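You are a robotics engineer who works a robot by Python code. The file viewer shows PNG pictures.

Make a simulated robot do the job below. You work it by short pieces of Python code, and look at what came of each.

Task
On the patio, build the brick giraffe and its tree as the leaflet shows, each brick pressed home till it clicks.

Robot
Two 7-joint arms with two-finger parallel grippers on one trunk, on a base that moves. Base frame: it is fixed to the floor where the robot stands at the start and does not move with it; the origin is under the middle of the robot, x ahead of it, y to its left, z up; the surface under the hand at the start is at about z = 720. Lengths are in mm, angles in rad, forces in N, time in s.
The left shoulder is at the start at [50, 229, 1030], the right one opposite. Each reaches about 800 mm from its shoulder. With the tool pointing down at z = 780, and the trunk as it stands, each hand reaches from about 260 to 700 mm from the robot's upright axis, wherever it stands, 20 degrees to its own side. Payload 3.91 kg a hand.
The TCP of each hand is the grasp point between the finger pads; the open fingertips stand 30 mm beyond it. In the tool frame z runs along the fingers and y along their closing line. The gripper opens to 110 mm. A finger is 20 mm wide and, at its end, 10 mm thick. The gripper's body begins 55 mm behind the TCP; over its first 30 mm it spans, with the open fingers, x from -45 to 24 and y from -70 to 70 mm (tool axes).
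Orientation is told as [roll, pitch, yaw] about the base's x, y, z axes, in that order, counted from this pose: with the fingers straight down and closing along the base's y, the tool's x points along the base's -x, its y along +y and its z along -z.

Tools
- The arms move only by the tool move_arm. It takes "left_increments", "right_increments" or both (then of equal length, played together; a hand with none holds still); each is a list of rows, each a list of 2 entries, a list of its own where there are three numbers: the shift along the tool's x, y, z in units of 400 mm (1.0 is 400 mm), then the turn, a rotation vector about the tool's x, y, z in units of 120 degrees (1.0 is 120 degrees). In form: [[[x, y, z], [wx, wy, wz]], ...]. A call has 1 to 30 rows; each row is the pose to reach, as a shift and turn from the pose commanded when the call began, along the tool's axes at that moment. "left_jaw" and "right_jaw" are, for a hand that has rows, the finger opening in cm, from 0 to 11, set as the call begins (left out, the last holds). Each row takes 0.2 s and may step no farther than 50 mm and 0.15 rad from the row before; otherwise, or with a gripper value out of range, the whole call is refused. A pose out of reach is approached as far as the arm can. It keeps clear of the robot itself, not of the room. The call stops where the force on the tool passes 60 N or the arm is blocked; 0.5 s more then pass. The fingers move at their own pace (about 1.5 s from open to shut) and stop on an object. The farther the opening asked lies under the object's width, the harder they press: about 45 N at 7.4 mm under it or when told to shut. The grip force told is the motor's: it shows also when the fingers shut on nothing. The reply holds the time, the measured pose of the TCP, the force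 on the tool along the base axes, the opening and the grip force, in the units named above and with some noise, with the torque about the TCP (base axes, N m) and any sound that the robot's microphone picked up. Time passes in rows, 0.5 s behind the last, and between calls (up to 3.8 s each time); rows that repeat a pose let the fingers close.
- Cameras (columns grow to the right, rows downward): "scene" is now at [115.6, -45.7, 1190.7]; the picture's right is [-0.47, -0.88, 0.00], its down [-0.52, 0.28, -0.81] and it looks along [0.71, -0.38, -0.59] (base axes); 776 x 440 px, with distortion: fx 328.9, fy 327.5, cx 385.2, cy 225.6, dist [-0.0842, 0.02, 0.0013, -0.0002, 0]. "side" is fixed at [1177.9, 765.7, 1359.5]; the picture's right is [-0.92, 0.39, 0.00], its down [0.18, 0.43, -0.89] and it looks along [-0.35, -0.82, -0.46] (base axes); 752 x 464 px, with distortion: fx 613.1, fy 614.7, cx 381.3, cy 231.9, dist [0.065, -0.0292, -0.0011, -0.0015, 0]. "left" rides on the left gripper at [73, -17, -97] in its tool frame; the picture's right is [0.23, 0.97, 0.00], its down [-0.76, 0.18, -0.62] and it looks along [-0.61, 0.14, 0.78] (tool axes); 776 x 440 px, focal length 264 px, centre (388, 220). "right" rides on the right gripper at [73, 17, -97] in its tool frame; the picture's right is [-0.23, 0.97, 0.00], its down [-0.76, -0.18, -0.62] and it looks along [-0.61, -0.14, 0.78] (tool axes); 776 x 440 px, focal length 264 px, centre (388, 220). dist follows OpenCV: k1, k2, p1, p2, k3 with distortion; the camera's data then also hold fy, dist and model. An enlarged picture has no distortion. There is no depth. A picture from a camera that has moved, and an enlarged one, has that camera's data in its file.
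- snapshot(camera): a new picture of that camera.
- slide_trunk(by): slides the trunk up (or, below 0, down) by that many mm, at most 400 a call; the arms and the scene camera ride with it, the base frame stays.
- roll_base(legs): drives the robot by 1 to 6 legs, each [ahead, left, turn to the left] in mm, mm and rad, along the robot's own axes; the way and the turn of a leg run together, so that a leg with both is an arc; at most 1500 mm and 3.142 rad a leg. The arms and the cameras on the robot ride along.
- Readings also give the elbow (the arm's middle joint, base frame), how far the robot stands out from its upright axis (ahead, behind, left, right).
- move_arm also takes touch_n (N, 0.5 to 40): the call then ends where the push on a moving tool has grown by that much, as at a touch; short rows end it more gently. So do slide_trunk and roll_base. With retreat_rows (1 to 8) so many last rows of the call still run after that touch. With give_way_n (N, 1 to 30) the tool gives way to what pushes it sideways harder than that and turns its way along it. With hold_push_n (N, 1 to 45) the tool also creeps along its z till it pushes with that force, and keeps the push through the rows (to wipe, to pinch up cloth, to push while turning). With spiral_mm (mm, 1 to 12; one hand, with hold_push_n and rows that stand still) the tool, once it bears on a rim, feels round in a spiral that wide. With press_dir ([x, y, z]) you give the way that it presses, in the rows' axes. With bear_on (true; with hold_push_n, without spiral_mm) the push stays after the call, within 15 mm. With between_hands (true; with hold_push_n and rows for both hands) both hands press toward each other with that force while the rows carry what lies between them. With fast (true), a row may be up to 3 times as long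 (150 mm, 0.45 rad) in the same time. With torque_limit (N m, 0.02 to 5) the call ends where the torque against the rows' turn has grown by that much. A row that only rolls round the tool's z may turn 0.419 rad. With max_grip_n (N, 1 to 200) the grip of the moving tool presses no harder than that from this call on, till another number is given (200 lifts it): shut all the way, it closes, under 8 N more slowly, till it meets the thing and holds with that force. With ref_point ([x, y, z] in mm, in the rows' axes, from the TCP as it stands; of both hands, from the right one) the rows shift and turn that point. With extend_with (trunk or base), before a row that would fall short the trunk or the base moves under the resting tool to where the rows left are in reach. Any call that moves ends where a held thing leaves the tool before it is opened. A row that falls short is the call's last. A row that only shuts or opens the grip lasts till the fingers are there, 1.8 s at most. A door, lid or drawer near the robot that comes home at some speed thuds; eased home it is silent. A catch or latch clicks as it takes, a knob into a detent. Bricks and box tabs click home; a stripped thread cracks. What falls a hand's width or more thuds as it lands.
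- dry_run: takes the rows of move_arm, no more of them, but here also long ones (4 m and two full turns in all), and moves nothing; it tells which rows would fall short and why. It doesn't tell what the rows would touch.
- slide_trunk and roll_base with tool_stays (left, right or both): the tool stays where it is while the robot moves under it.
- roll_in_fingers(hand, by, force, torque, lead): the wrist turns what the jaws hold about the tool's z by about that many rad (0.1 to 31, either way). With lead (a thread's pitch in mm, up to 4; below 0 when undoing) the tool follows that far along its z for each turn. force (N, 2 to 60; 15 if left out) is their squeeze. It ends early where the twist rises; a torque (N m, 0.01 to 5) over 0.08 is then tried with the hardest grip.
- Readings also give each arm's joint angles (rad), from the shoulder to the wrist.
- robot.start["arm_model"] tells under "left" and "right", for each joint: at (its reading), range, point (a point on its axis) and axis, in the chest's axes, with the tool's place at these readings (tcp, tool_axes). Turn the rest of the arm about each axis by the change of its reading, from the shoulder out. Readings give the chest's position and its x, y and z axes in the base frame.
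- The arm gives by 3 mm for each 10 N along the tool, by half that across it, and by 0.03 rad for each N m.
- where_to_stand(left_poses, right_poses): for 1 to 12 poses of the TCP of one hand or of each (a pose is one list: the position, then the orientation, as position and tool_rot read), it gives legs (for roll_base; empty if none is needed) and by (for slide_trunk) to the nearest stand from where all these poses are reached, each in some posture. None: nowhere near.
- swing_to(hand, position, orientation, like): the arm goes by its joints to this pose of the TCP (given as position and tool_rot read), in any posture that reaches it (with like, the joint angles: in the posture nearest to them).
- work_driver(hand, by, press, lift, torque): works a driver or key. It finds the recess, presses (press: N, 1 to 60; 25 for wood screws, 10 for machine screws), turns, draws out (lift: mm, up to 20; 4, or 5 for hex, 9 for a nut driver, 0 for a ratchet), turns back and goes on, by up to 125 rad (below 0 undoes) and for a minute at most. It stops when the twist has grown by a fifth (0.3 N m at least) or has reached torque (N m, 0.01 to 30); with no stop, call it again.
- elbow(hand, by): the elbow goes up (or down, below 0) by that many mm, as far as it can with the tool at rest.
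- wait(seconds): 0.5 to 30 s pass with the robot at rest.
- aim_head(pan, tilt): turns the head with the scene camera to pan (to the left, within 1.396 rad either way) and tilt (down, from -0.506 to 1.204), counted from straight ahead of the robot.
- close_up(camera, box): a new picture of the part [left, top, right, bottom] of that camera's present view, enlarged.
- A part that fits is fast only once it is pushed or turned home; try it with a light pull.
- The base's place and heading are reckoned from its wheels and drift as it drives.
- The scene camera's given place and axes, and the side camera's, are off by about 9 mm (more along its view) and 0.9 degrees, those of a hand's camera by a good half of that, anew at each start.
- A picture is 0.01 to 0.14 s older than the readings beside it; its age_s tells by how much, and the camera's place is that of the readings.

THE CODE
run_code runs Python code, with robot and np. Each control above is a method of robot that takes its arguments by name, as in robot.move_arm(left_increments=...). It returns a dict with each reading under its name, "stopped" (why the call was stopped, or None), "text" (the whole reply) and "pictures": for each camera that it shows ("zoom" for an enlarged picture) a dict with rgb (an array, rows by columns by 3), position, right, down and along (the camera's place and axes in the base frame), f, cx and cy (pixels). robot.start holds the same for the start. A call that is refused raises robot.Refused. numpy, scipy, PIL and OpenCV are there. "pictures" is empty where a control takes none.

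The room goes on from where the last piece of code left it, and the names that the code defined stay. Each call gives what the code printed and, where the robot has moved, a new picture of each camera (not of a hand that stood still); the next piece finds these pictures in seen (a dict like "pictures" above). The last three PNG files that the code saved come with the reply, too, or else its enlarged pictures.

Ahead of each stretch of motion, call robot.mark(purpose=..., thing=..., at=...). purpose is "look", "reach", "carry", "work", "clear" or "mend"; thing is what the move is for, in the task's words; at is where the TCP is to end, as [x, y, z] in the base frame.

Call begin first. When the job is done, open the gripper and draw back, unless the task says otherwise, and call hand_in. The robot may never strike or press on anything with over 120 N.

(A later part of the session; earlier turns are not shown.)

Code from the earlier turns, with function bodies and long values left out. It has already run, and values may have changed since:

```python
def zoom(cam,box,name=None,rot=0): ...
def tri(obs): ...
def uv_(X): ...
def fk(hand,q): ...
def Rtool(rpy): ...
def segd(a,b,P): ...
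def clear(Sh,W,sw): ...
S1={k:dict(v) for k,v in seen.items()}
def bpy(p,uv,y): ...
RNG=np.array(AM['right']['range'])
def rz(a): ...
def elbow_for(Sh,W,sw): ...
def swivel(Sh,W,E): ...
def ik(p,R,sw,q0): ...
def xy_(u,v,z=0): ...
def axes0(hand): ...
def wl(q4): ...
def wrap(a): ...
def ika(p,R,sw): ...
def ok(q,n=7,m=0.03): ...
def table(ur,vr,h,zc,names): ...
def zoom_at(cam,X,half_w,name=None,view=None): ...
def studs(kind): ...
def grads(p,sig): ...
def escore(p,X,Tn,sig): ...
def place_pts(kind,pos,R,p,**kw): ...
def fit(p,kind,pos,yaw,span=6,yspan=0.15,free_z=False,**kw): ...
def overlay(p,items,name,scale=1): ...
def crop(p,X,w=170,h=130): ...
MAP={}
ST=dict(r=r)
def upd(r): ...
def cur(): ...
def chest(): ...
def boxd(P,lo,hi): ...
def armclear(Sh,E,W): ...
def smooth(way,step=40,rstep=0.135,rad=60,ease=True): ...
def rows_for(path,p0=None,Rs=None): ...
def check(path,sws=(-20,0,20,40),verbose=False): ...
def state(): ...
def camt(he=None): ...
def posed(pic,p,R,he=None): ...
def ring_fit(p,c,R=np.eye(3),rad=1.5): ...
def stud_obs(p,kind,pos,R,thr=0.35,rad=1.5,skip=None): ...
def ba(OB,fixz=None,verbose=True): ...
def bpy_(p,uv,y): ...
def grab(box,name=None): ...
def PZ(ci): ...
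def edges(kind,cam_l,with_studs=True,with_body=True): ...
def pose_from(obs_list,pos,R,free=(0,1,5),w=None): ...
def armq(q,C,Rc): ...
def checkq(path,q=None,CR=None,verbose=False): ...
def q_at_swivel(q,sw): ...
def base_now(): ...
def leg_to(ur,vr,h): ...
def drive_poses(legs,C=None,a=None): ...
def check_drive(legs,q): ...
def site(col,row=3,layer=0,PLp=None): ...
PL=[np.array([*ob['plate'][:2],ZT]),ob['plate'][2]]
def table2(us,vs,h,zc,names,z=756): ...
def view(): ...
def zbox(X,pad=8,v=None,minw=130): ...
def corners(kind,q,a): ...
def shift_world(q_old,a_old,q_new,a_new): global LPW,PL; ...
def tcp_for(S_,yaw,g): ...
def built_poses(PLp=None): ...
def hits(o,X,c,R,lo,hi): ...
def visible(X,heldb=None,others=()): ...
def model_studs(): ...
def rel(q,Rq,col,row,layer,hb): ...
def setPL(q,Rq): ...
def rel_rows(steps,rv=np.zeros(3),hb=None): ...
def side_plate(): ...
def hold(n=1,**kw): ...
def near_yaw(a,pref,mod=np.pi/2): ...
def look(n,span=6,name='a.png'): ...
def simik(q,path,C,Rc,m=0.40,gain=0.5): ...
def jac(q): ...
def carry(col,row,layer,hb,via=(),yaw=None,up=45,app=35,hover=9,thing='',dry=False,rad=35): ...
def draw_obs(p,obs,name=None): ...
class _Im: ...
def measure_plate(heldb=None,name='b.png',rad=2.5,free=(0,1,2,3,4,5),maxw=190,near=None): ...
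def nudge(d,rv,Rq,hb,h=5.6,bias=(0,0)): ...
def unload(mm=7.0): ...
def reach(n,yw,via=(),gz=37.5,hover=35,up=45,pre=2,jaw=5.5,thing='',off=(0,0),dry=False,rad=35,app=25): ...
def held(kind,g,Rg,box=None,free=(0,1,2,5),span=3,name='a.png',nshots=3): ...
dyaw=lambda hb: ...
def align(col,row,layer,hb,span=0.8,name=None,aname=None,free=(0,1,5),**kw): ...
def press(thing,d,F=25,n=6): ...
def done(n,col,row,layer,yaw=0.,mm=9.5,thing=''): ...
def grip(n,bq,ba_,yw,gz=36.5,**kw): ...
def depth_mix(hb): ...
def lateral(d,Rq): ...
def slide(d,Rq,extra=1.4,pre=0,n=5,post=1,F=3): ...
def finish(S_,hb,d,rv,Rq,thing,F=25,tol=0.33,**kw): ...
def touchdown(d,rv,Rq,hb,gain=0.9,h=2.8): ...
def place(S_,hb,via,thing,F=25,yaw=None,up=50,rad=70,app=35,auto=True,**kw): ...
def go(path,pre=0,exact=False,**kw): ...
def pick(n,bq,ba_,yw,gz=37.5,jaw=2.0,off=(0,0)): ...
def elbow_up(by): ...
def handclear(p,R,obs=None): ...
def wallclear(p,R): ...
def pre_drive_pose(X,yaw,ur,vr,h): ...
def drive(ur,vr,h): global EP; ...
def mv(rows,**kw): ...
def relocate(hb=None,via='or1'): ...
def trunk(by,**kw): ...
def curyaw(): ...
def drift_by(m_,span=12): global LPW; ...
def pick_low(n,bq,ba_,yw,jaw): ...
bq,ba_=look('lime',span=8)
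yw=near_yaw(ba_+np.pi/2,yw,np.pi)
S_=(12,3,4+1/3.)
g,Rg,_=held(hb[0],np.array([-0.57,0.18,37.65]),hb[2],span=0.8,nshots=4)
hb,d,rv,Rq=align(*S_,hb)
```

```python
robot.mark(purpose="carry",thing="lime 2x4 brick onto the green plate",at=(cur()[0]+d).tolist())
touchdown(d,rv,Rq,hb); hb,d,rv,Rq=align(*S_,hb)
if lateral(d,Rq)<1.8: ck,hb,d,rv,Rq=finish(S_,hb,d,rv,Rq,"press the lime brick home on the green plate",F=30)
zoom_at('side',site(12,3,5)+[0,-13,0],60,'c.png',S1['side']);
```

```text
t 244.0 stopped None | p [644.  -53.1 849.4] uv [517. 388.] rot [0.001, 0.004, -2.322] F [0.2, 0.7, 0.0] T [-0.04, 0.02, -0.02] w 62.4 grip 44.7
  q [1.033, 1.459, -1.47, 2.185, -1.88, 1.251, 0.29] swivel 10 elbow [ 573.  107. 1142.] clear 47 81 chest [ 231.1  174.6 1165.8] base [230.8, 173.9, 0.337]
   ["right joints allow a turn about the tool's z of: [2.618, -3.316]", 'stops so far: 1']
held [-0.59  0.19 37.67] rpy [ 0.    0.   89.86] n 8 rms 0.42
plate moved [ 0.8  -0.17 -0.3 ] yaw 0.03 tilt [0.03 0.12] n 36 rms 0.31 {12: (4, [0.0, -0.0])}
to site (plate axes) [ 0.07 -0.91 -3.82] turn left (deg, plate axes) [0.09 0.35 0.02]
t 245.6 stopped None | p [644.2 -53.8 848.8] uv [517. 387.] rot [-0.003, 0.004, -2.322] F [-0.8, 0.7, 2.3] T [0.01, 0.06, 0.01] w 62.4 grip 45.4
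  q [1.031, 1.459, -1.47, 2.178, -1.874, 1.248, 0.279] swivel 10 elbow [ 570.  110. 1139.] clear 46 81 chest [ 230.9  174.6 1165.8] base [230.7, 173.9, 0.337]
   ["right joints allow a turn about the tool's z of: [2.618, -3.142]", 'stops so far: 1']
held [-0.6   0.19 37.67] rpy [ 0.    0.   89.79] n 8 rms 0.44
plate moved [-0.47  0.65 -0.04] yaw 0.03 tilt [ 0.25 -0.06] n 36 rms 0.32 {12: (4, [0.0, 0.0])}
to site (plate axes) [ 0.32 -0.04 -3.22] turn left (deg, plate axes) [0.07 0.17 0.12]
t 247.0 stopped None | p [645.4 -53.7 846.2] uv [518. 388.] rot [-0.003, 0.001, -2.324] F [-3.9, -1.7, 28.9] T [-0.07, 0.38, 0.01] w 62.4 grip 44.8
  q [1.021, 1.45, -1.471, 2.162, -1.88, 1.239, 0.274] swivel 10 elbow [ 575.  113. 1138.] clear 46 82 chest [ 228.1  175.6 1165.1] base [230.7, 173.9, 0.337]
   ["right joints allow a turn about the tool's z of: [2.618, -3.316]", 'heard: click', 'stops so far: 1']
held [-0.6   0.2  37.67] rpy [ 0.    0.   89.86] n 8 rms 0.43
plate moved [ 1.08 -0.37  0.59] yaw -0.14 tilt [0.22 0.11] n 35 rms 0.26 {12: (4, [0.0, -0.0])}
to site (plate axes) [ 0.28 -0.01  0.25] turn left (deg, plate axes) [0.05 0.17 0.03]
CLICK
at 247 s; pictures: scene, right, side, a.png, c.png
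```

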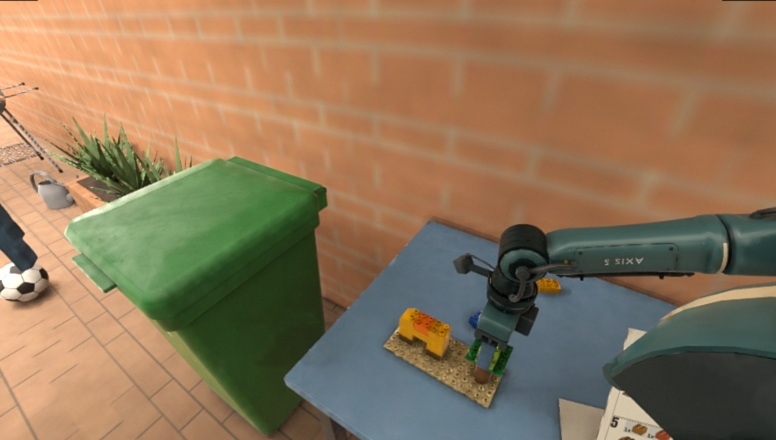

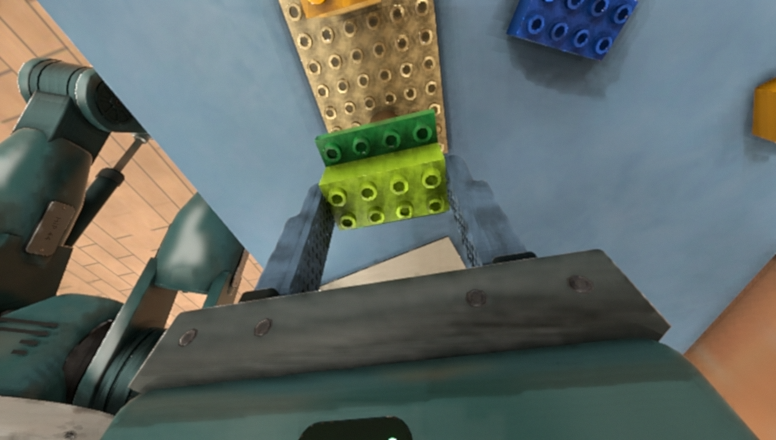

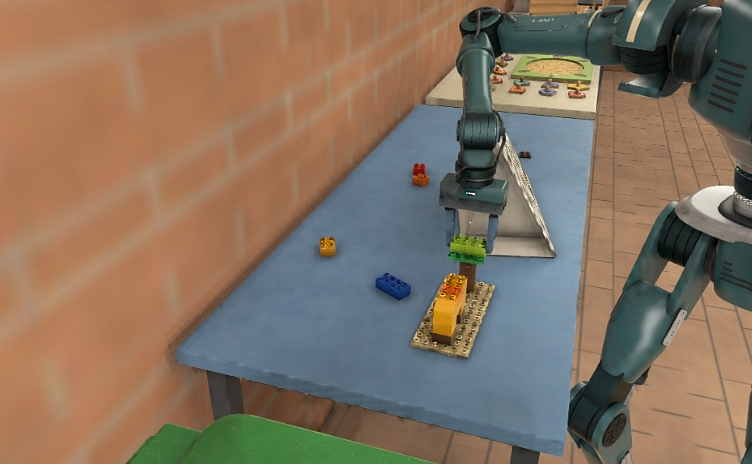

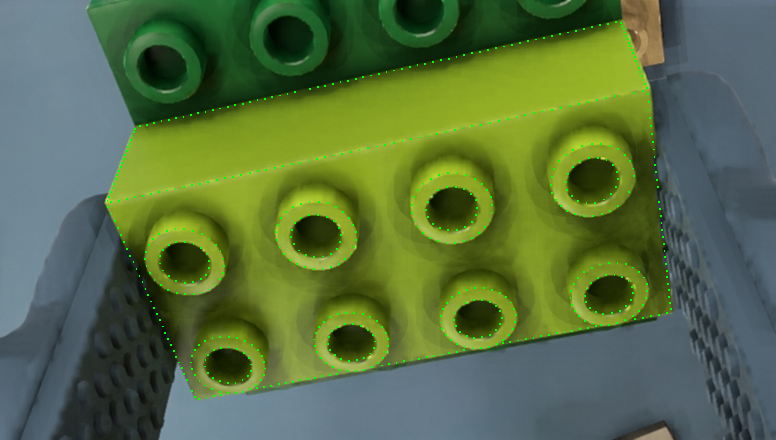

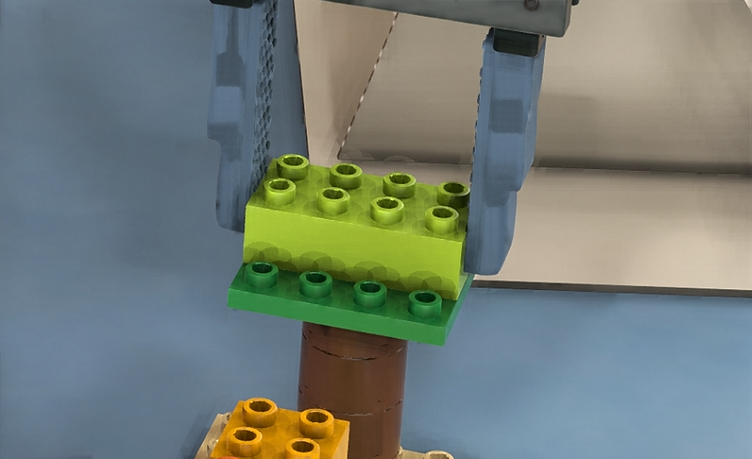

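```python
for yo in (-153.5,-63.5,-243.5):
    yw=near_yaw(MAP['or2'][1],np.radians(yo),np.pi/2); print(np.degrees(yw))
    y0=curyaw()
    p=reach('or2',yw,via=[(xy_(720,320,900),y0),(xy_(770,100,880),(y0+yw)/2)],up=40,rad=70,dry=True)
    T=MAP['or2'][0]+[0,0,36.5]; checkq(p+[(T,yw)],verbose=True)
```

```text
-153.4681678456338
20 rows; arm clear 5 @ 19 hand 65 @ 3 swivel 8 8 58 52 reach 316 591 joint margins [ 0.94  0.66 -0.41  0.33  1.02  0.69  1.48]
20 rows; arm clear 4 @ 19 hand 65 @ 3 swivel 8 8 58 53 reach 316 592 joint margins [ 0.93  0.66 -0.43  0.33  1.02  0.69  1.48]
 arm [57, 74, 85, 99, 108, 109, 112, 119, 120, 120, 118, 115, 109, 99, 87, 73, 57, 42, 33, 4] 
 hand [83, 80, 69, 65, 81, 105, 124, 132, 131, 129, 128, 123, 115, 102, 88, 76, 68, 69, 76, 71] 
 sw [8, 8, 10, 10, 11, 11, 13, 16, 19, 23, 26, 30, 34, 38, 43, 48, 53, 58, 58, 53]
-63.46816784563381
20 rows; arm clear -11 @ 19 hand 54 @ 19 swivel 8 8 46 28 reach 316 591 joint margins [ 0.82  0.58 -0.12  0.33  1.02  0.69 -0.  ]
20 rows; arm clear -12 @ 19 hand 54 @ 19 swivel 8 8 46 28 reach 316 592 joint margins [ 0.81  0.58 -0.13  0.33  1.02  0.69 -0.  ]
 arm [57, 74, 85, 99, 108, 108, 112, 119, 120, 119, 118, 115, 108, 97, 84, 70, 52, 34, 20, -12] 
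 hand [83, 80, 69, 65, 81, 106, 128, 138, 141, 138, 135, 130, 120, 108, 95, 85, 70, 66, 62, 54] 
 sw [8, 8, 10, 10, 11, 11, 13, 16, 19, 22, 25, 29, 33, 37, 41, 44, 46, 45, 39, 28]
-243.4681678456338
23 rows; arm clear 13 @ 22 hand 51 @ 22 swivel 8 8 68 65 reach 316 591 joint margins [ 0.96  0.66 -0.6   0.33  1.03  0.69  2.57]
23 rows; arm clear 12 @ 22 hand 50 @ 22 swivel 8 8 68 65 reach 316 592 joint margins [ 0.94  0.66 -0.62  0.33  1.03  0.69  2.57]
 arm [57, 74, 86, 100, 108, 108, 112, 119, 120, 120, 119, 118, 116, 112, 106, 98, 89, 80, 70, 59, 47, 39, 12] 
 hand [83, 80, 68, 66, 84, 110, 128, 130, 130, 131, 134, 138, 142, 144, 143, 135, 121, 103, 88, 76, 66, 62, 50] 
 sw [8, 8, 10, 10, 11, 11, 13, 16, 18, 21, 24, 27, 30, 33, 37, 41, 45, 49, 53, 59, 65, 68, 65]
at 247 s; pictures: none, as the robot has not moved
```

```python
import io,contextlib
def quiet(f,*a,**k):
    with contextlib.redirect_stdout(io.StringIO()): return f(*a,**k)
def evalq(Q,C,Rc):
    ac=[];hc=[];ds=[];wc=[]
    for qq in Q:
        Sh,E,W,t,R=armq(qq,C,Rc); ac.append(armclear(Sh,E,W)); hc.append(handclear(t,R)); ds.append(np.linalg.norm(W-Sh)); wc.append(wallclear(t,R))
    Q=np.array(Q); return round(min(ac)),round(min(hc)),round(max(ds)),round(min(wc)),round(np.minimum(Q-RNG[:,0],RNG[:,1]-Q).min(),2)
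def trip(n,yw,stand,X,yX,via0,q0=None,up=40,via1=()):
    p0=cur()[0]; y0=curyaw(); C,Rc=chest(); q0=ST['r']['right_joint angles'] if q0 is None else q0
    P,yP=pre_drive_pose(X,yX,*stand)
    pa=smooth([(p0,y0),(p0+[0,0,up],y0)]+list(via0)+[(P,yP)],rad=70)
    Q=simik(q0,pa,C,Rc); e1=evalq(Q,C,Rc); q=Q[-1]
    dp=drive_poses([leg_to(*stand)]); e2=[evalq([q],c,rz(a)) for c,a in dp[1::2]]; e2=(min(e[0] for e in e2),min(e[1] for e in e2),min(e[3] for e in e2),round(max(uv_(c)[0] for c,a in dp)))
    C2,a2=dp[-1]; T=MAP[n][0]+[0,0,36.5]
    pb=smooth([(np.array(X),yX)]+list(via1)+[(T+[0,0,60],yw),(T+[0,0,35],yw)],rad=50)+[(T,yw)]
    Q=simik(q,pb,C2,rz(a2)); e3=evalq(Q,C2,rz(a2)); Sh,E,W,t,R=armq(Q[-1],C2,rz(a2))
    return pa,e1,e2,e3,round(np.degrees(swivel(Sh,W,E))),uv_(P).round(0)
yw=near_yaw(MAP['or2'][1],np.radians(-153),np.pi/2)
for stand in [(58,vr,h) for vr in (150,50,-70) for h in (50,60.7,72)]:
    for yo in (-153,-243):
        yw=near_yaw(MAP['or2'][1],np.radians(yo),np.pi/2)
        r=trip('or2',yw,stand,xy_(770,-70,885),yw if yo>-200 else np.radians(-190),[(xy_(720,330,900),curyaw())]); print(stand,yo,r[1:])
```

```text
(58, 150, 50) -153 ((56, 69, 524, 65, np.float64(0.33)), (87, 85, 65, 59), (8, 65, 537, 93, np.float64(0.82)), 42, array([795., 199., 885.]))
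(58, 150, 50) -243 ((57, 71, 524, 40, np.float64(0.33)), (87, 107, 40, 59), (8, 50, 537, 60, np.float64(0.79)), 42, array([795., 199., 885.]))
(58, 150, 60.7) -153 ((57, 71, 519, 91, np.float64(0.33)), (102, 85, 88, 58), (25, 65, 533, 93, np.float64(0.38)), 57, array([766.,  63., 885.]))
(58, 150, 60.7) -243 ((57, 70, 519, 62, np.float64(0.33)), (102, 107, 59, 58), (27, 50, 533, 60, np.float64(0.46)), 59, array([766.,  63., 885.]))
(58, 150, 72) -153 ((57, 30, 525, 138, np.float64(0.33)), (82, 35, 88, 58), (12, 65, 541, 93, np.float64(0.09)), 45, array([709., -72., 885.]))
(58, 150, 72) -243 ((57, 61, 525, 117, np.float64(0.33)), (83, 65, 59, 58), (24, 50, 541, 60, np.float64(0.04)), 58, array([709., -72., 885.]))
(58, 50, 50) -153 ((56, 68, 513, 84, np.float64(0.33)), (79, 85, 77, 62), (1, 65, 522, 93, np.float64(0.74)), 29, array([776., 298., 885.]))
(58, 50, 50) -243 ((57, 70, 513, 58, np.float64(0.33)), (79, 107, 50, 62), (1, 50, 522, 60, np.float64(0.71)), 29, array([776., 298., 885.]))
(58, 50, 60.7) -153 ((57, 69, 499, 91, np.float64(0.33)), (98, 85, 88, 58), (22, 65, 511, 93, np.float64(0.72)), 46, array([766., 163., 885.]))
(58, 50, 60.7) -243 ((57, 69, 499, 63, np.float64(0.33)), (98, 107, 59, 58), (22, 50, 511, 60, np.float64(0.75)), 46, array([766., 163., 885.]))
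(58, 50, 72) -153 ((57, 70, 497, 119, np.float64(0.33)), (101, 72, 88, 58), (30, 65, 511, 93, np.float64(0.28)), 55, array([729.,  26., 885.]))
(58, 50, 72) -243 ((57, 70, 497, 98, np.float64(0.33)), (101, 102, 59, 58), (34, 50, 511, 60, np.float64(0.36)), 60, array([729.,  26., 885.]))
(58, -70, 50) -153 ((56, 69, 524, 106, np.float64(0.33)), (67, 85, 84, 64), (-4, 65, 530, 93, np.float64(0.64)), 15, array([753., 415., 885.]))
(58, -70, 50) -243 ((57, 70, 524, 81, np.float64(0.33)), (67, 107, 56, 64), (-4, 50, 530, 60, np.float64(0.61)), 15, array([753., 415., 885.]))
(58, -70, 60.7) -153 ((57, 70, 501, 91, np.float64(0.33)), (88, 85, 88, 58), (13, 65, 510, 93, np.float64(0.77)), 31, array([766., 283., 885.]))
(58, -70, 60.7) -243 ((56, 69, 501, 63, np.float64(0.33)), (88, 107, 59, 58), (13, 50, 510, 60, np.float64(0.74)), 31, array([766., 283., 885.]))
(58, -70, 72) -153 ((57, 71, 488, 95, np.float64(0.33)), (105, 85, 88, 58), (31, 65, 499, 93, np.float64(0.66)), 48, array([752., 144., 885.]))
(58, -70, 72) -243 ((57, 70, 488, 75, np.float64(0.33)), (105, 107, 59, 58), (31, 50, 499, 60, np.float64(0.7)), 48, array([752., 144., 885.]))
at 247 s; pictures: none, as the robot has not moved
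```

```python
def trip(n,yw,stand,X,yX,via0,q0=None,up=40,via1=(),dz=0,sw=None):
    p0=cur()[0]; y0=curyaw(); C,Rc=chest(); q0=ST['r']['right_joint angles'] if q0 is None else q0
    P,yP=pre_drive_pose(np.array(X)-[0,0,dz],yX,*stand)
    pa=smooth([(p0,y0),(p0+[0,0,up],y0)]+list(via0)+[(P,yP)],rad=70)
    Q=simik(q0,pa,C,Rc); e1=evalq(Q,C,Rc); q=Q[-1]
    Sh,E,W,t,R=armq(q,C,Rc); s0=round(np.degrees(swivel(Sh,W,E)))
    dp=[(c+[0,0,dz],a) for c,a in drive_poses([leg_to(*stand)])]; e2=[evalq([q],c,rz(a)) for c,a in dp[1::2]]; e2=(min(e[0] for e in e2),min(e[1] for e in e2),min(e[3] for e in e2),round(max(uv_(c)[0] for c,a in dp)))
    C2,a2=dp[-1]; T=MAP[n][0]+[0,0,36.5]
    pb=smooth([(np.array(X),yX)]+list(via1)+[(T+[0,0,60],yw),(T+[0,0,35],yw)],rad=50)+[(T,yw)]
    Q=simik(q,pb,C2,rz(a2)); e3=evalq(Q,C2,rz(a2)); Sh,E,W,t,R=armq(Q[-1],C2,rz(a2))
    return pa,e1,s0,e2,e3,round(np.degrees(swivel(Sh,W,E))),uv_(P).round(0)
yw=near_yaw(MAP['or2'][1],np.radians(-153),np.pi/2)
for stand in [(58,100,66),(58,50,72),(58,0,72),(58,0,80),(58,-70,80),(58,-150,85),(20,50,72),(20,0,72),(20,100,60)]:
    for dz in (0,35):
        r=trip('or2',yw,stand,xy_(770,-70,885+dz),yw,[(xy_(720,330,900),curyaw())],dz=dz); print(stand,dz,r[1:])
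```

```text
(58, 100, 66) 0 ((57, 69, 506, 107, np.float64(0.33)), 34, (105, 85, 88, 58), (28, 65, 520, 93, np.float64(0.33)), 56, array([747.,  48., 885.]))
(58, 100, 66) 35 ((57, 69, 506, 107, np.float64(0.33)), 34, (136, 85, 88, 58), (40, 62, 536, 93, np.float64(0.17)), 69, array([747.,  48., 885.]))
(58, 50, 72) 0 ((57, 70, 497, 119, np.float64(0.33)), 35, (101, 72, 88, 58), (30, 65, 511, 93, np.float64(0.28)), 55, array([729.,  26., 885.]))
(58, 50, 72) 35 ((57, 70, 497, 119, np.float64(0.33)), 35, (131, 72, 88, 58), (42, 62, 527, 93, np.float64(0.05)), 67, array([729.,  26., 885.]))
(58, 0, 72) 0 ((57, 70, 489, 109, np.float64(0.33)), 32, (107, 84, 88, 58), (32, 65, 502, 93, np.float64(0.44)), 53, array([739.,  75., 885.]))
(58, 0, 72) 35 ((57, 70, 489, 109, np.float64(0.33)), 32, (137, 84, 88, 58), (42, 62, 519, 93, np.float64(0.3)), 63, array([739.,  75., 885.]))
(58, 0, 80) 0 ((57, 41, 493, 136, np.float64(0.33)), 37, (87, 43, 88, 58), (28, 65, 507, 93, np.float64(0.2)), 52, array([703., -18., 885.]))
(58, 0, 80) 35 ((57, 41, 493, 136, np.float64(0.33)), 37, (117, 43, 88, 58), (36, 62, 523, 93, np.float64(-0.05)), 57, array([703., -18., 885.]))
(58, -70, 80) 0 ((57, 69, 486, 113, np.float64(0.33)), 34, (102, 75, 88, 58), (35, 65, 498, 93, np.float64(0.37)), 54, array([726.,  48., 885.]))
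(58, -70, 80) 35 ((57, 69, 486, 113, np.float64(0.33)), 34, (133, 75, 88, 58), (45, 62, 515, 93, np.float64(0.2)), 64, array([726.,  48., 885.]))
(58, -150, 85) 0 ((57, 70, 491, 99, np.float64(0.33)), 33, (105, 81, 88, 58), (37, 65, 501, 93, np.float64(0.43)), 54, array([736.,  63., 885.]))
(58, -150, 85) 35 ((57, 70, 491, 99, np.float64(0.33)), 33, (136, 81, 88, 58), (45, 62, 517, 93, np.float64(0.29)), 63, array([736.,  63., 885.]))
(20, 50, 72) 0 ((57, 69, 533, 81, np.float64(0.33)), 35, (102, 85, 83, 51), (23, 65, 544, 93, np.float64(0.22)), 61, array([766.,  19., 885.]))
(20, 50, 72) 35 ((57, 69, 533, 81, np.float64(0.33)), 35, (133, 85, 83, 51), (35, 62, 559, 93, np.float64(0.05)), 81, array([766.,  19., 885.]))
(20, 0, 72) 0 ((57, 71, 527, 72, np.float64(0.33)), 32, (101, 85, 75, 51), (22, 65, 536, 93, np.float64(0.43)), 57, array([776.,  68., 885.]))
(20, 0, 72) 35 ((57, 71, 527, 72, np.float64(0.33)), 32, (132, 85, 75, 51), (31, 62, 552, 93, np.float64(0.32)), 69, array([776.,  68., 885.]))
(20, 100, 60) 0 ((57, 71, 543, 51, np.float64(0.33)), 26, (91, 85, 55, 52), (12, 65, 554, 93, np.float64(0.67)), 53, array([806., 123., 885.]))
(20, 100, 60) 35 ((57, 71, 543, 51, np.float64(0.33)), 26, (124, 85, 55, 52), (19, 62, 569, 93, np.float64(0.63)), 60, array([806., 123., 885.]))
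at 247 s; pictures: none, as the robot has not moved
```

```python
stand=(58,0,72); X=xy_(770,-70,885)
done('lime',*S_,yaw=np.pi/2,mm=10.5,thing="lime brick on the green plate")
r=trip('or2',yw,stand,X,yw,[(xy_(720,330,900),curyaw())]); print(r[1:])
robot.mark(purpose="reach",thing="orange 2x2 brick",at=(MAP['or2'][0]+[0,0,36.5]).tolist())
go(r[0],pre=2,right_jaw=7.8); state()
drive(*stand)
```

```text
unloaded: F [0.2, 0.5, 1.9] z 845.4
((57, 69, 489, 105, np.float64(0.31)), 32, (108, 86, 87, 58), (32, 65, 502, 93, np.float64(0.43)), 53, array([742.,  77., 885.]))
t 251.8 stopped None | p [ 602.9 -434.9  886.8] uv [740.  75.] rot [-0.002, 0.001, -2.877] F [-0.2, 0.1, -0.4] T [0.0, 0.0, -0.01] w 78.4 grip 0.1
  q [1.058, 1.997, -1.655, 1.419, -1.244, 1.066, -0.602] swivel 33 elbow [ 487.   -7. 1218.] clear 112 95 chest [ 232.2  176.5 1162.5] base [230.8, 173.9, 0.337]
   ["right joints allow a turn about the tool's z of: [3.665, -2.443]", 'stops so far: 1']
drive: arm 108 hand 84 thigh gap 78 end [  58.      -0.001 1162.5  ] 71.99999999999997 tcp [769.792 -73.164 885.988] shoulder [ 291.243  -23.213 1162.5  ]
t 254.1 stopped None | p [ 525.1 -568.   885.4] uv [770. -76.] rot [-0.001, 0.002, -2.673] F [-0.7, -0.6, 0.9] T [0.01, 0.03, 0.01] w 78.4 grip 0.1
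  q [1.058, 1.995, -1.655, 1.419, -1.246, 1.066, -0.602] swivel 32 elbow [ 540. -207. 1213.] clear 109 84 chest [  38.   -43.8 1163. ] base [35.2, -44.7, 0.538]
   ['stops so far: 1']
base [  57.   -8. 1163.] 72.4
at 254 s; pictures: scene, right, left, side
```

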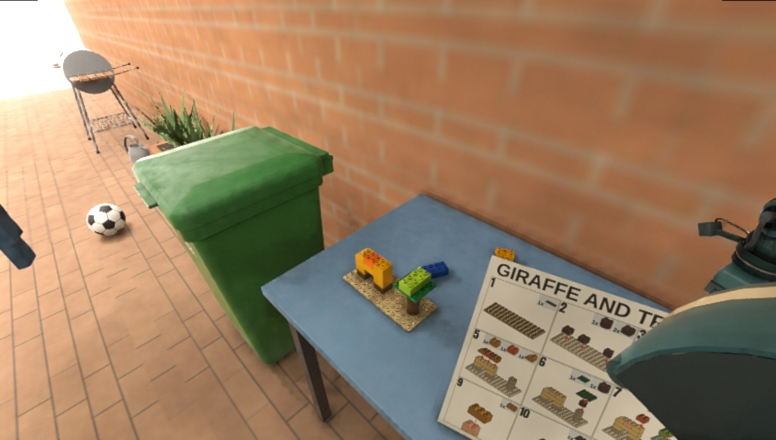

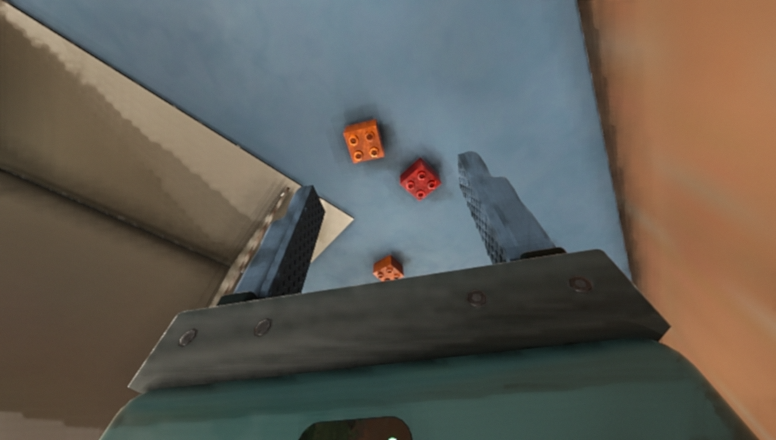

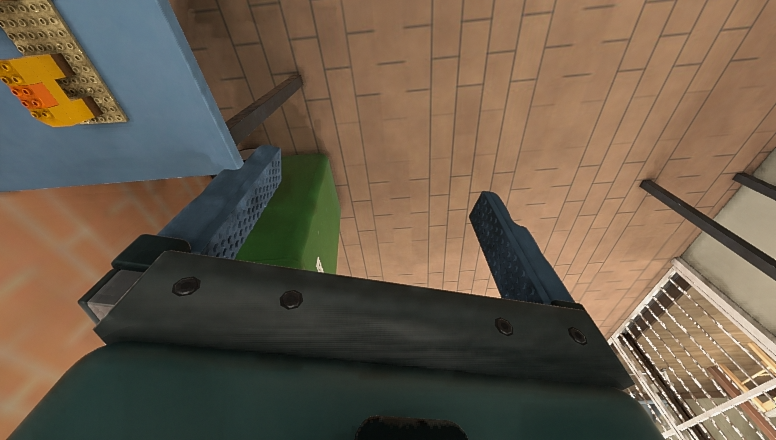

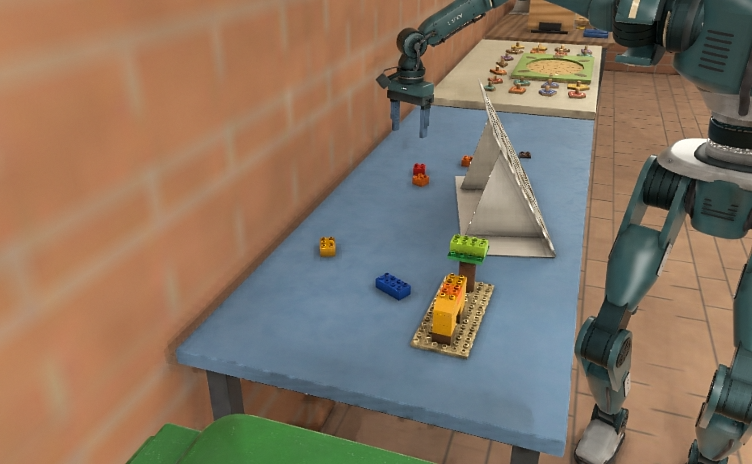

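```python
print(drift_by('or2'))
yw=near_yaw(MAP['or2'][1],curyaw(),np.pi/2)
p=reach('or2',yw,up=0,pre=0,dry=True); checkq(p+[(MAP['or2'][0]+[0,0,36.5],yw)],verbose=True)
reach('or2',yw,up=0,pre=0,jaw=5.5,thing="orange 2x2 brick")
bq,ba_=look('or2')
checkq([(bq+[0,0,55],yw),(bq+[0,0,36.5],yw)],verbose=True);
```

```text
or2 off map [-0.5  0.7 -0.4] 0.4 score 0.74 n 4 rms 0.17
[-0.528  0.651 -0.   ]
6 rows; arm clear 32 @ 5 hand 65 @ 2 swivel 34 34 53 53 reach 479 500 joint margins [1.87 0.58 0.47 1.04 1.62 0.99 2.37]
6 rows; arm clear 32 @ 5 hand 65 @ 2 swivel 34 34 53 53 reach 479 500 joint margins [1.87 0.58 0.47 1.04 1.62 0.99 2.37]
 arm [100, 80, 61, 50, 46, 32] 
 hand [79, 67, 65, 71, 76, 71] 
 sw [34, 38, 42, 45, 46, 53]
6 rows; arm clear 32 @ 5 hand 65 @ 2 swivel 34 34 53 53 reach 479 500 joint margins [1.87 0.58 0.47 1.04 1.62 0.99 2.37]
t 256.2 stopped None | p [ 494.6 -551.7  791.7] uv [736. -84.] rot [-0.002, 0.001, -2.682] F [0.6, -0.6, -0.3] T [-0.02, 0.0, 0.0] w 55.5 grip 0.0
  q [1.031, 1.888, -1.937, 1.447, -1.185, 0.742, -0.571] swivel 48 elbow [ 557. -187. 1197.] clear 47 74 chest [  37.7  -44.  1163. ] base [34.9, -45.1, 0.538]
   ["right joints allow a turn about the tool's z of: [3.665, -2.443]", 'stops so far: 1']
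or2 off map [-0.8 -0.9  1.2] 0.4 score 0.65 n 4 rms 0.16
2 rows; arm clear 33 @ 1 hand 70 @ 1 swivel 50 50 54 54 reach 492 500 joint margins [1.91 0.72 0.49 1.11 1.72 1.31 2.36]
 arm [40, 33] 
 hand [73, 70] 
 sw [50, 54]
at 256 s; pictures: scene, right, side, c.png, a.png
```

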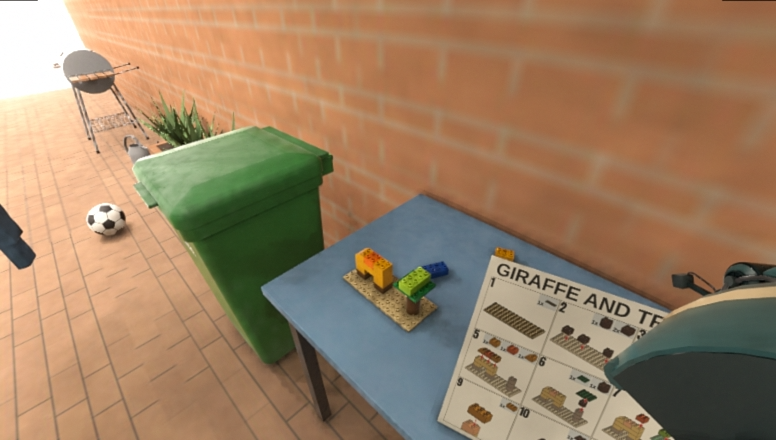

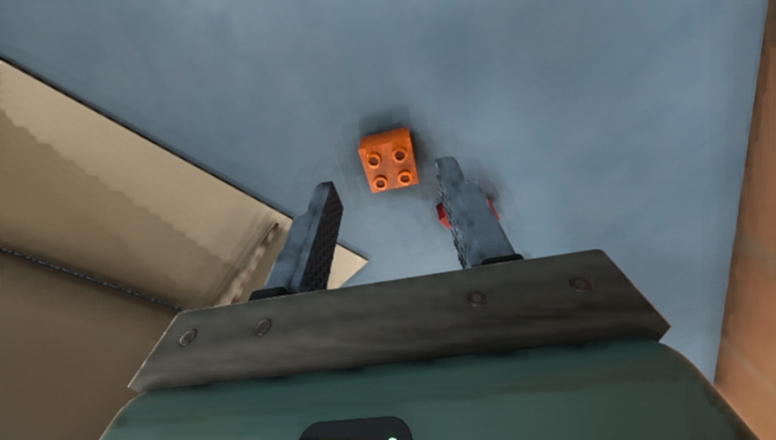

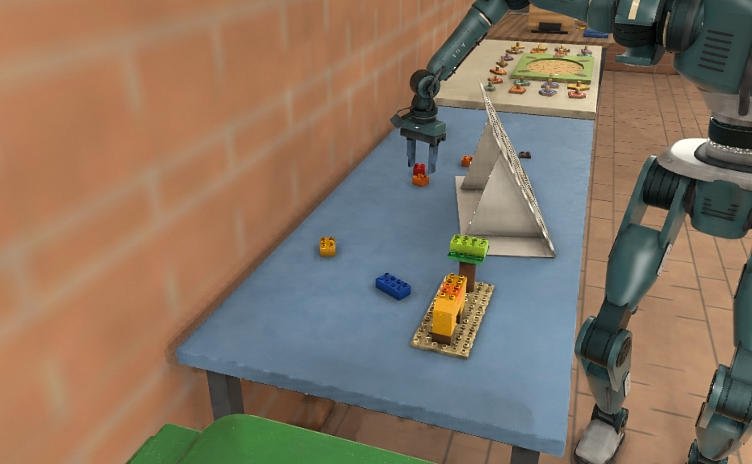

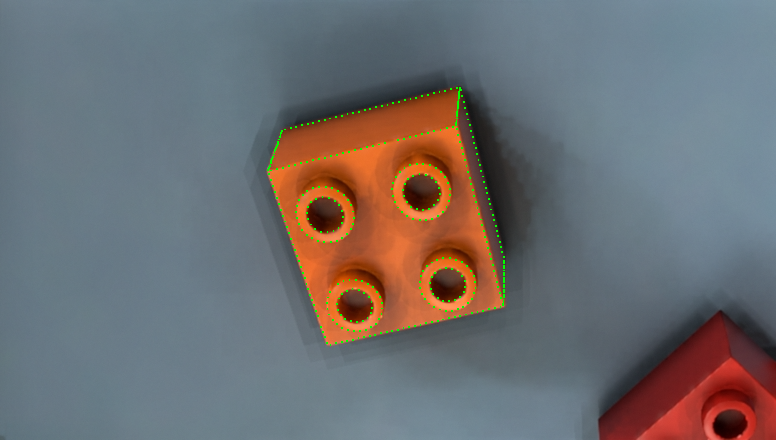

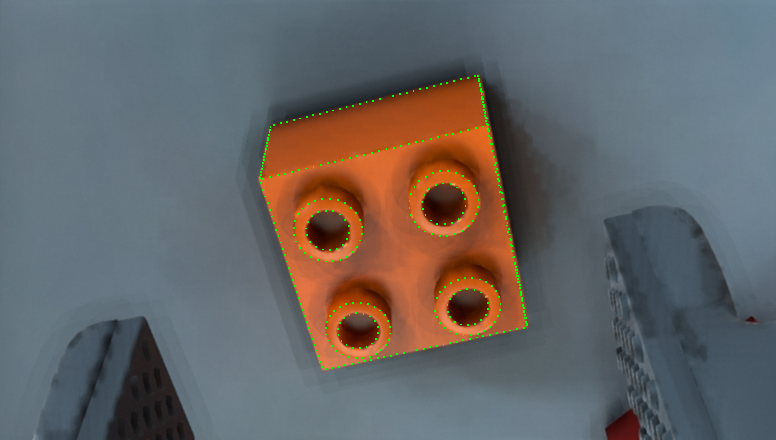

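```python
yw=near_yaw(ba_,yw,np.pi/2); hb=grip('or2',bq,ba_,yw)
S_=(6,3,4); A=(58,285,60.7)
def back_check(pa,stand,S_,hb,via,yawp=None,app=35):
    C,Rc=chest(); Q=simik(ST['r']['right_joint angles'],pa,C,Rc); e1=evalq(Q,C,Rc); q=Q[-1]
    dp=drive_poses([leg_to(*stand)]); e2=[evalq([q],c,rz(a)) for c,a in dp[1::2]]; e2=(min(e[0] for e in e2),min(e[1] for e in e2),min(e[3] for e in e2),round(max(uv_(c)[0] for c,a in dp)))
    C2,a2=dp[-1]; Sh,E,W,t,R=armq(q,C2,rz(a2)); y=pa[-1][1]+a2-base_now()[1]; yawp=PL[1]-np.pi-dyaw(hb) if yawp is None else yawp
    seat=tcp_for(site(*S_),yawp,hb[1]); pb=smooth([(t,y)]+list(via)+[(seat+[0,0,9+app],yawp),(seat+[0,0,9],yawp)],rad=70)+[(seat,yawp)]
    Q=simik(q,pb,C2,rz(a2)); e3=evalq(Q,C2,rz(a2)); Sh,E,W,t2,R=armq(Q[-1],C2,rz(a2))
    print('lift',e1,'drive',e2,'after drive tcp',uv_(t).round(0),round(np.degrees(y)),'carry',e3,'swivel',round(np.degrees(swivel(Sh,W,E))))
p0=cur()[0]; yl=PL[1]-np.pi+np.radians(11.7)
for X in [xy_(770,-40,900),xy_(740,60,900),xy_(720,130,900)]:
    pa=smooth([(p0,curyaw()),(p0+[0,0,60],curyaw()),(X,yl)],rad=60); back_check(pa,A,S_,hb,[(xy_(680,440,905),PL[1]-np.pi)])
```

```text
t 258.1 stopped None | p [ 498.1 -554.2  756.6] uv [740. -84.] rot [0.0, 0.0, -2.673] F [0.2, -0.6, -0.2] T [-0.03, -0.01, -0.01] w 30.4 grip 45.1
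  q [1.044, 1.785, -2.059, 1.349, -1.072, 0.651, -0.651] swivel 55 elbow [ 571. -165. 1179.] clear 36 72 chest [  37.7  -44.  1163. ] base [34.9, -45.1, 0.538]
   ["right joints allow a turn about the tool's z of: [3.665, -2.443]", 'stops so far: 1']
by kinematics [ 0.    0.   36.74]
held [-1.36  0.24 37.54] rpy [  0.     0.   179.84] n 4 rms 0.43
lift (42, 67, 494, 88, np.float64(0.58)) drive (119, 102, 92, 58) after drive tcp [749. 109. 900.] -133 carry (47, 113, 477, 119, np.float64(0.54)) swivel -1
lift (42, 65, 494, 117, np.float64(0.58)) drive (116, 100, 120, 58) after drive tcp [740. 213. 900.] -133 carry (49, 127, 459, 129, np.float64(0.55)) swivel 0
lift (42, 64, 494, 117, np.float64(0.57)) drive (111, 99, 129, 58) after drive tcp [735. 286. 900.] -133 carry (50, 136, 461, 135, np.float64(0.55)) swivel 0
at 258 s; pictures: scene, right, side, a.png
```

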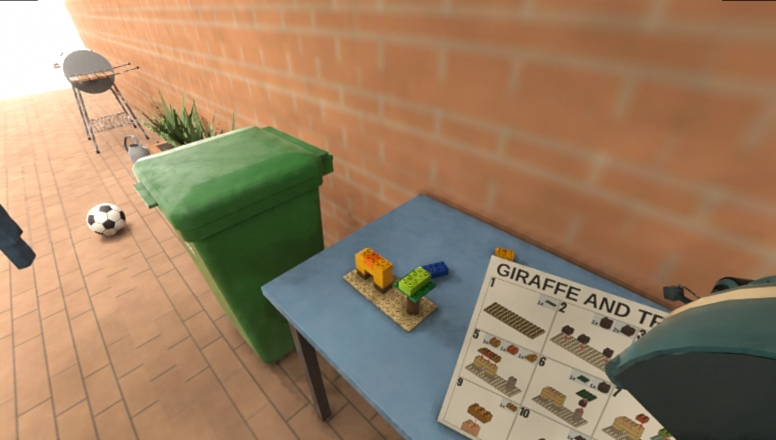

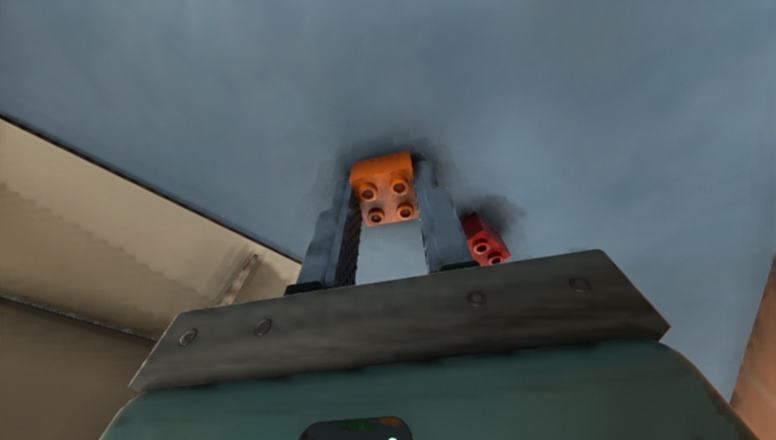

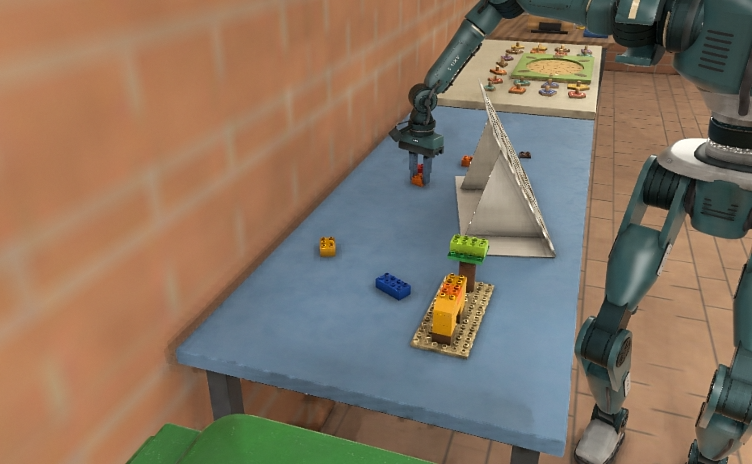

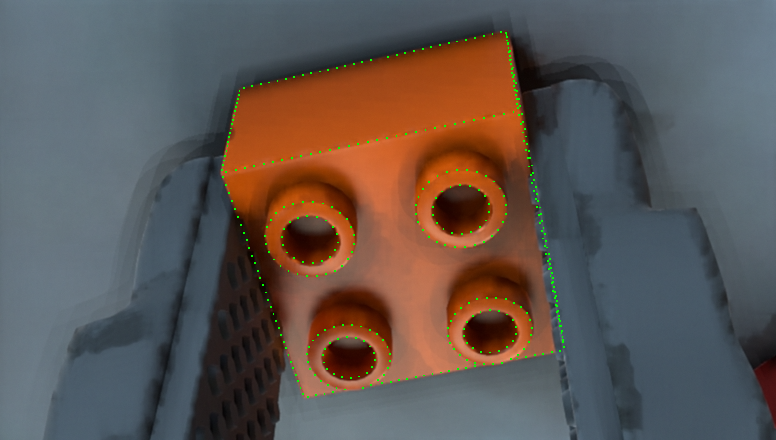

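```python
pa=smooth([(p0,curyaw()),(p0+[0,0,60],curyaw()),(xy_(740,60,900),yl)],rad=60)
robot.mark(purpose="carry",thing="orange 2x2 brick to the giraffe's neck",at=tcp_for(site(*S_),PL[1]-np.pi,hb[1]).tolist())
go(pa); state(); drive(*A)
```

```text
t 260.1 stopped None | p [ 590.3 -447.9  899.7] uv [739.  57.] rot [0.005, 0.001, -2.119] F [0.1, -0.3, -1.4] T [0.0, 0.01, -0.01] w 30.4 grip 45.3
  q [1.07, 1.822, -1.436, 1.573, -1.447, 1.215, -0.747] swivel 20 elbow [ 566. -167. 1193.] clear 115 96 chest [  37.9  -44.5 1160.5] base [34.9, -45.1, 0.538]
   ["right joints allow a turn about the tool's z of: [3.665, -2.269]", 'stops so far: 1']
drive: arm 115 hand 96 thigh gap 75 end [  58.     285.001 1160.5  ] 60.7 tcp [736.984 212.593 899.984] shoulder [ 282.173  216.536 1160.5  ]
t 262.4 stopped None | p [ 692.8 -338.9  900. ] uv [743. 207.] rot [-0.002, 0.0, -2.335] F [-0.1, -0.1, -0.3] T [-0.03, 0.0, 0.0] w 30.4 grip 45.0
  q [1.07, 1.819, -1.436, 1.564, -1.442, 1.222, -0.752] swivel 20 elbow [ 531.   22. 1191.] clear 125 130 chest [ 237.7  168.6 1161.6] base [233.3, 171.5, 0.331]
   ['stops so far: 1']
base [  66.  284. 1162.] 60.3
at 262 s; pictures: scene, right, left, side
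```

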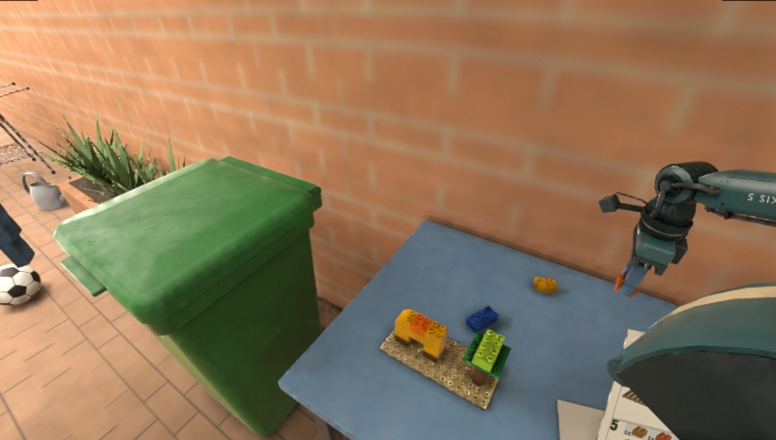

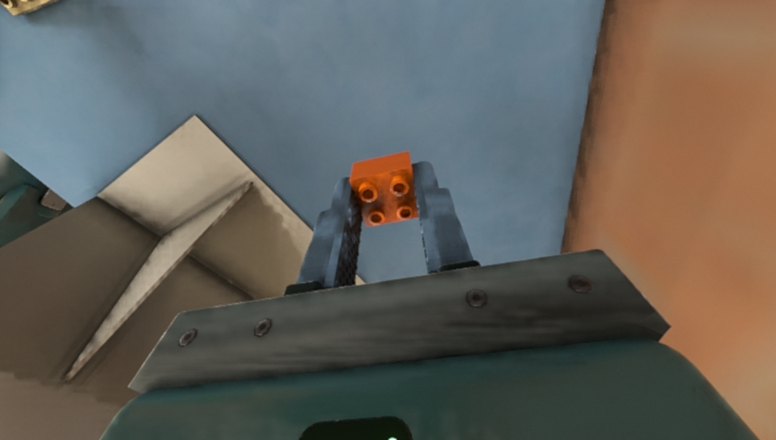

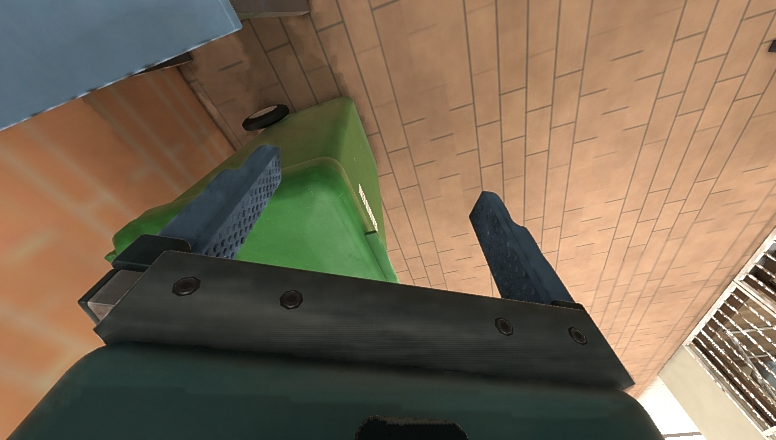

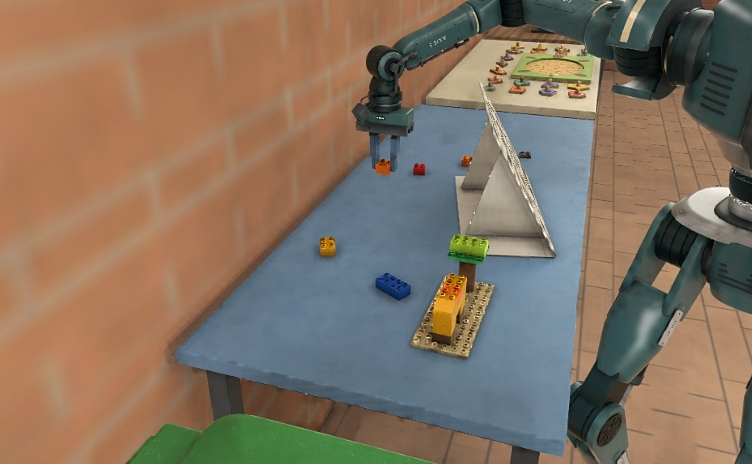

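```python
ck,hb,d,rv,Rq=place(S_,hb,[(xy_(680,440,905),PL[1]-np.pi)],"orange 2x2 brick, first of the giraffe's neck",up=0,auto=False,rad=70)
```

```text
14 rows; arm clear 50 @ 13 hand 128 @ 1 swivel 18 -2 18 -1 reach 371 454 joint margins [1.81 0.77 1.15 0.54 0.98 0.53 2.32]
t 266.0 stopped None | p [709.6  16.  850.3] uv [520. 483.] rot [-0.002, -0.002, -2.327] F [-0.1, -0.2, -0.1] T [-0.02, 0.0, 0.02] w 30.4 grip 45.3
  q [1.035, 1.124, -1.332, 1.948, -1.871, 1.426, 0.328] swivel -2 elbow [ 591.  197. 1090.] clear 50 177 chest [ 238.   169.1 1163.5] base [233.7, 171.9, 0.331]
   ["right joints allow a turn about the tool's z of: [2.618, -3.316]", 'stops so far: 1']
held [-1.53  0.21 37.93] rpy [   0.      0.   -179.97] n 4 rms 0.5
held [-1.39  0.22 37.74] rpy [   0.      0.   -179.94] n 4 rms 0.5
plate moved [-0.64 -1.43  0.12] yaw 0.38 tilt [-0.01 -0.06] n 48 rms 0.51 {10: (4, [-0.06, -0.02]), 8: (6, [0.06, 0.04]), 12: (3, [-0.12, -0.31])}
to site (plate axes) [  0.79  -0.2  -10.79] turn left (deg, plate axes) [-0.13 -0.17  0.38]
at 266 s; pictures: scene, right, side, a.png, b.png
```

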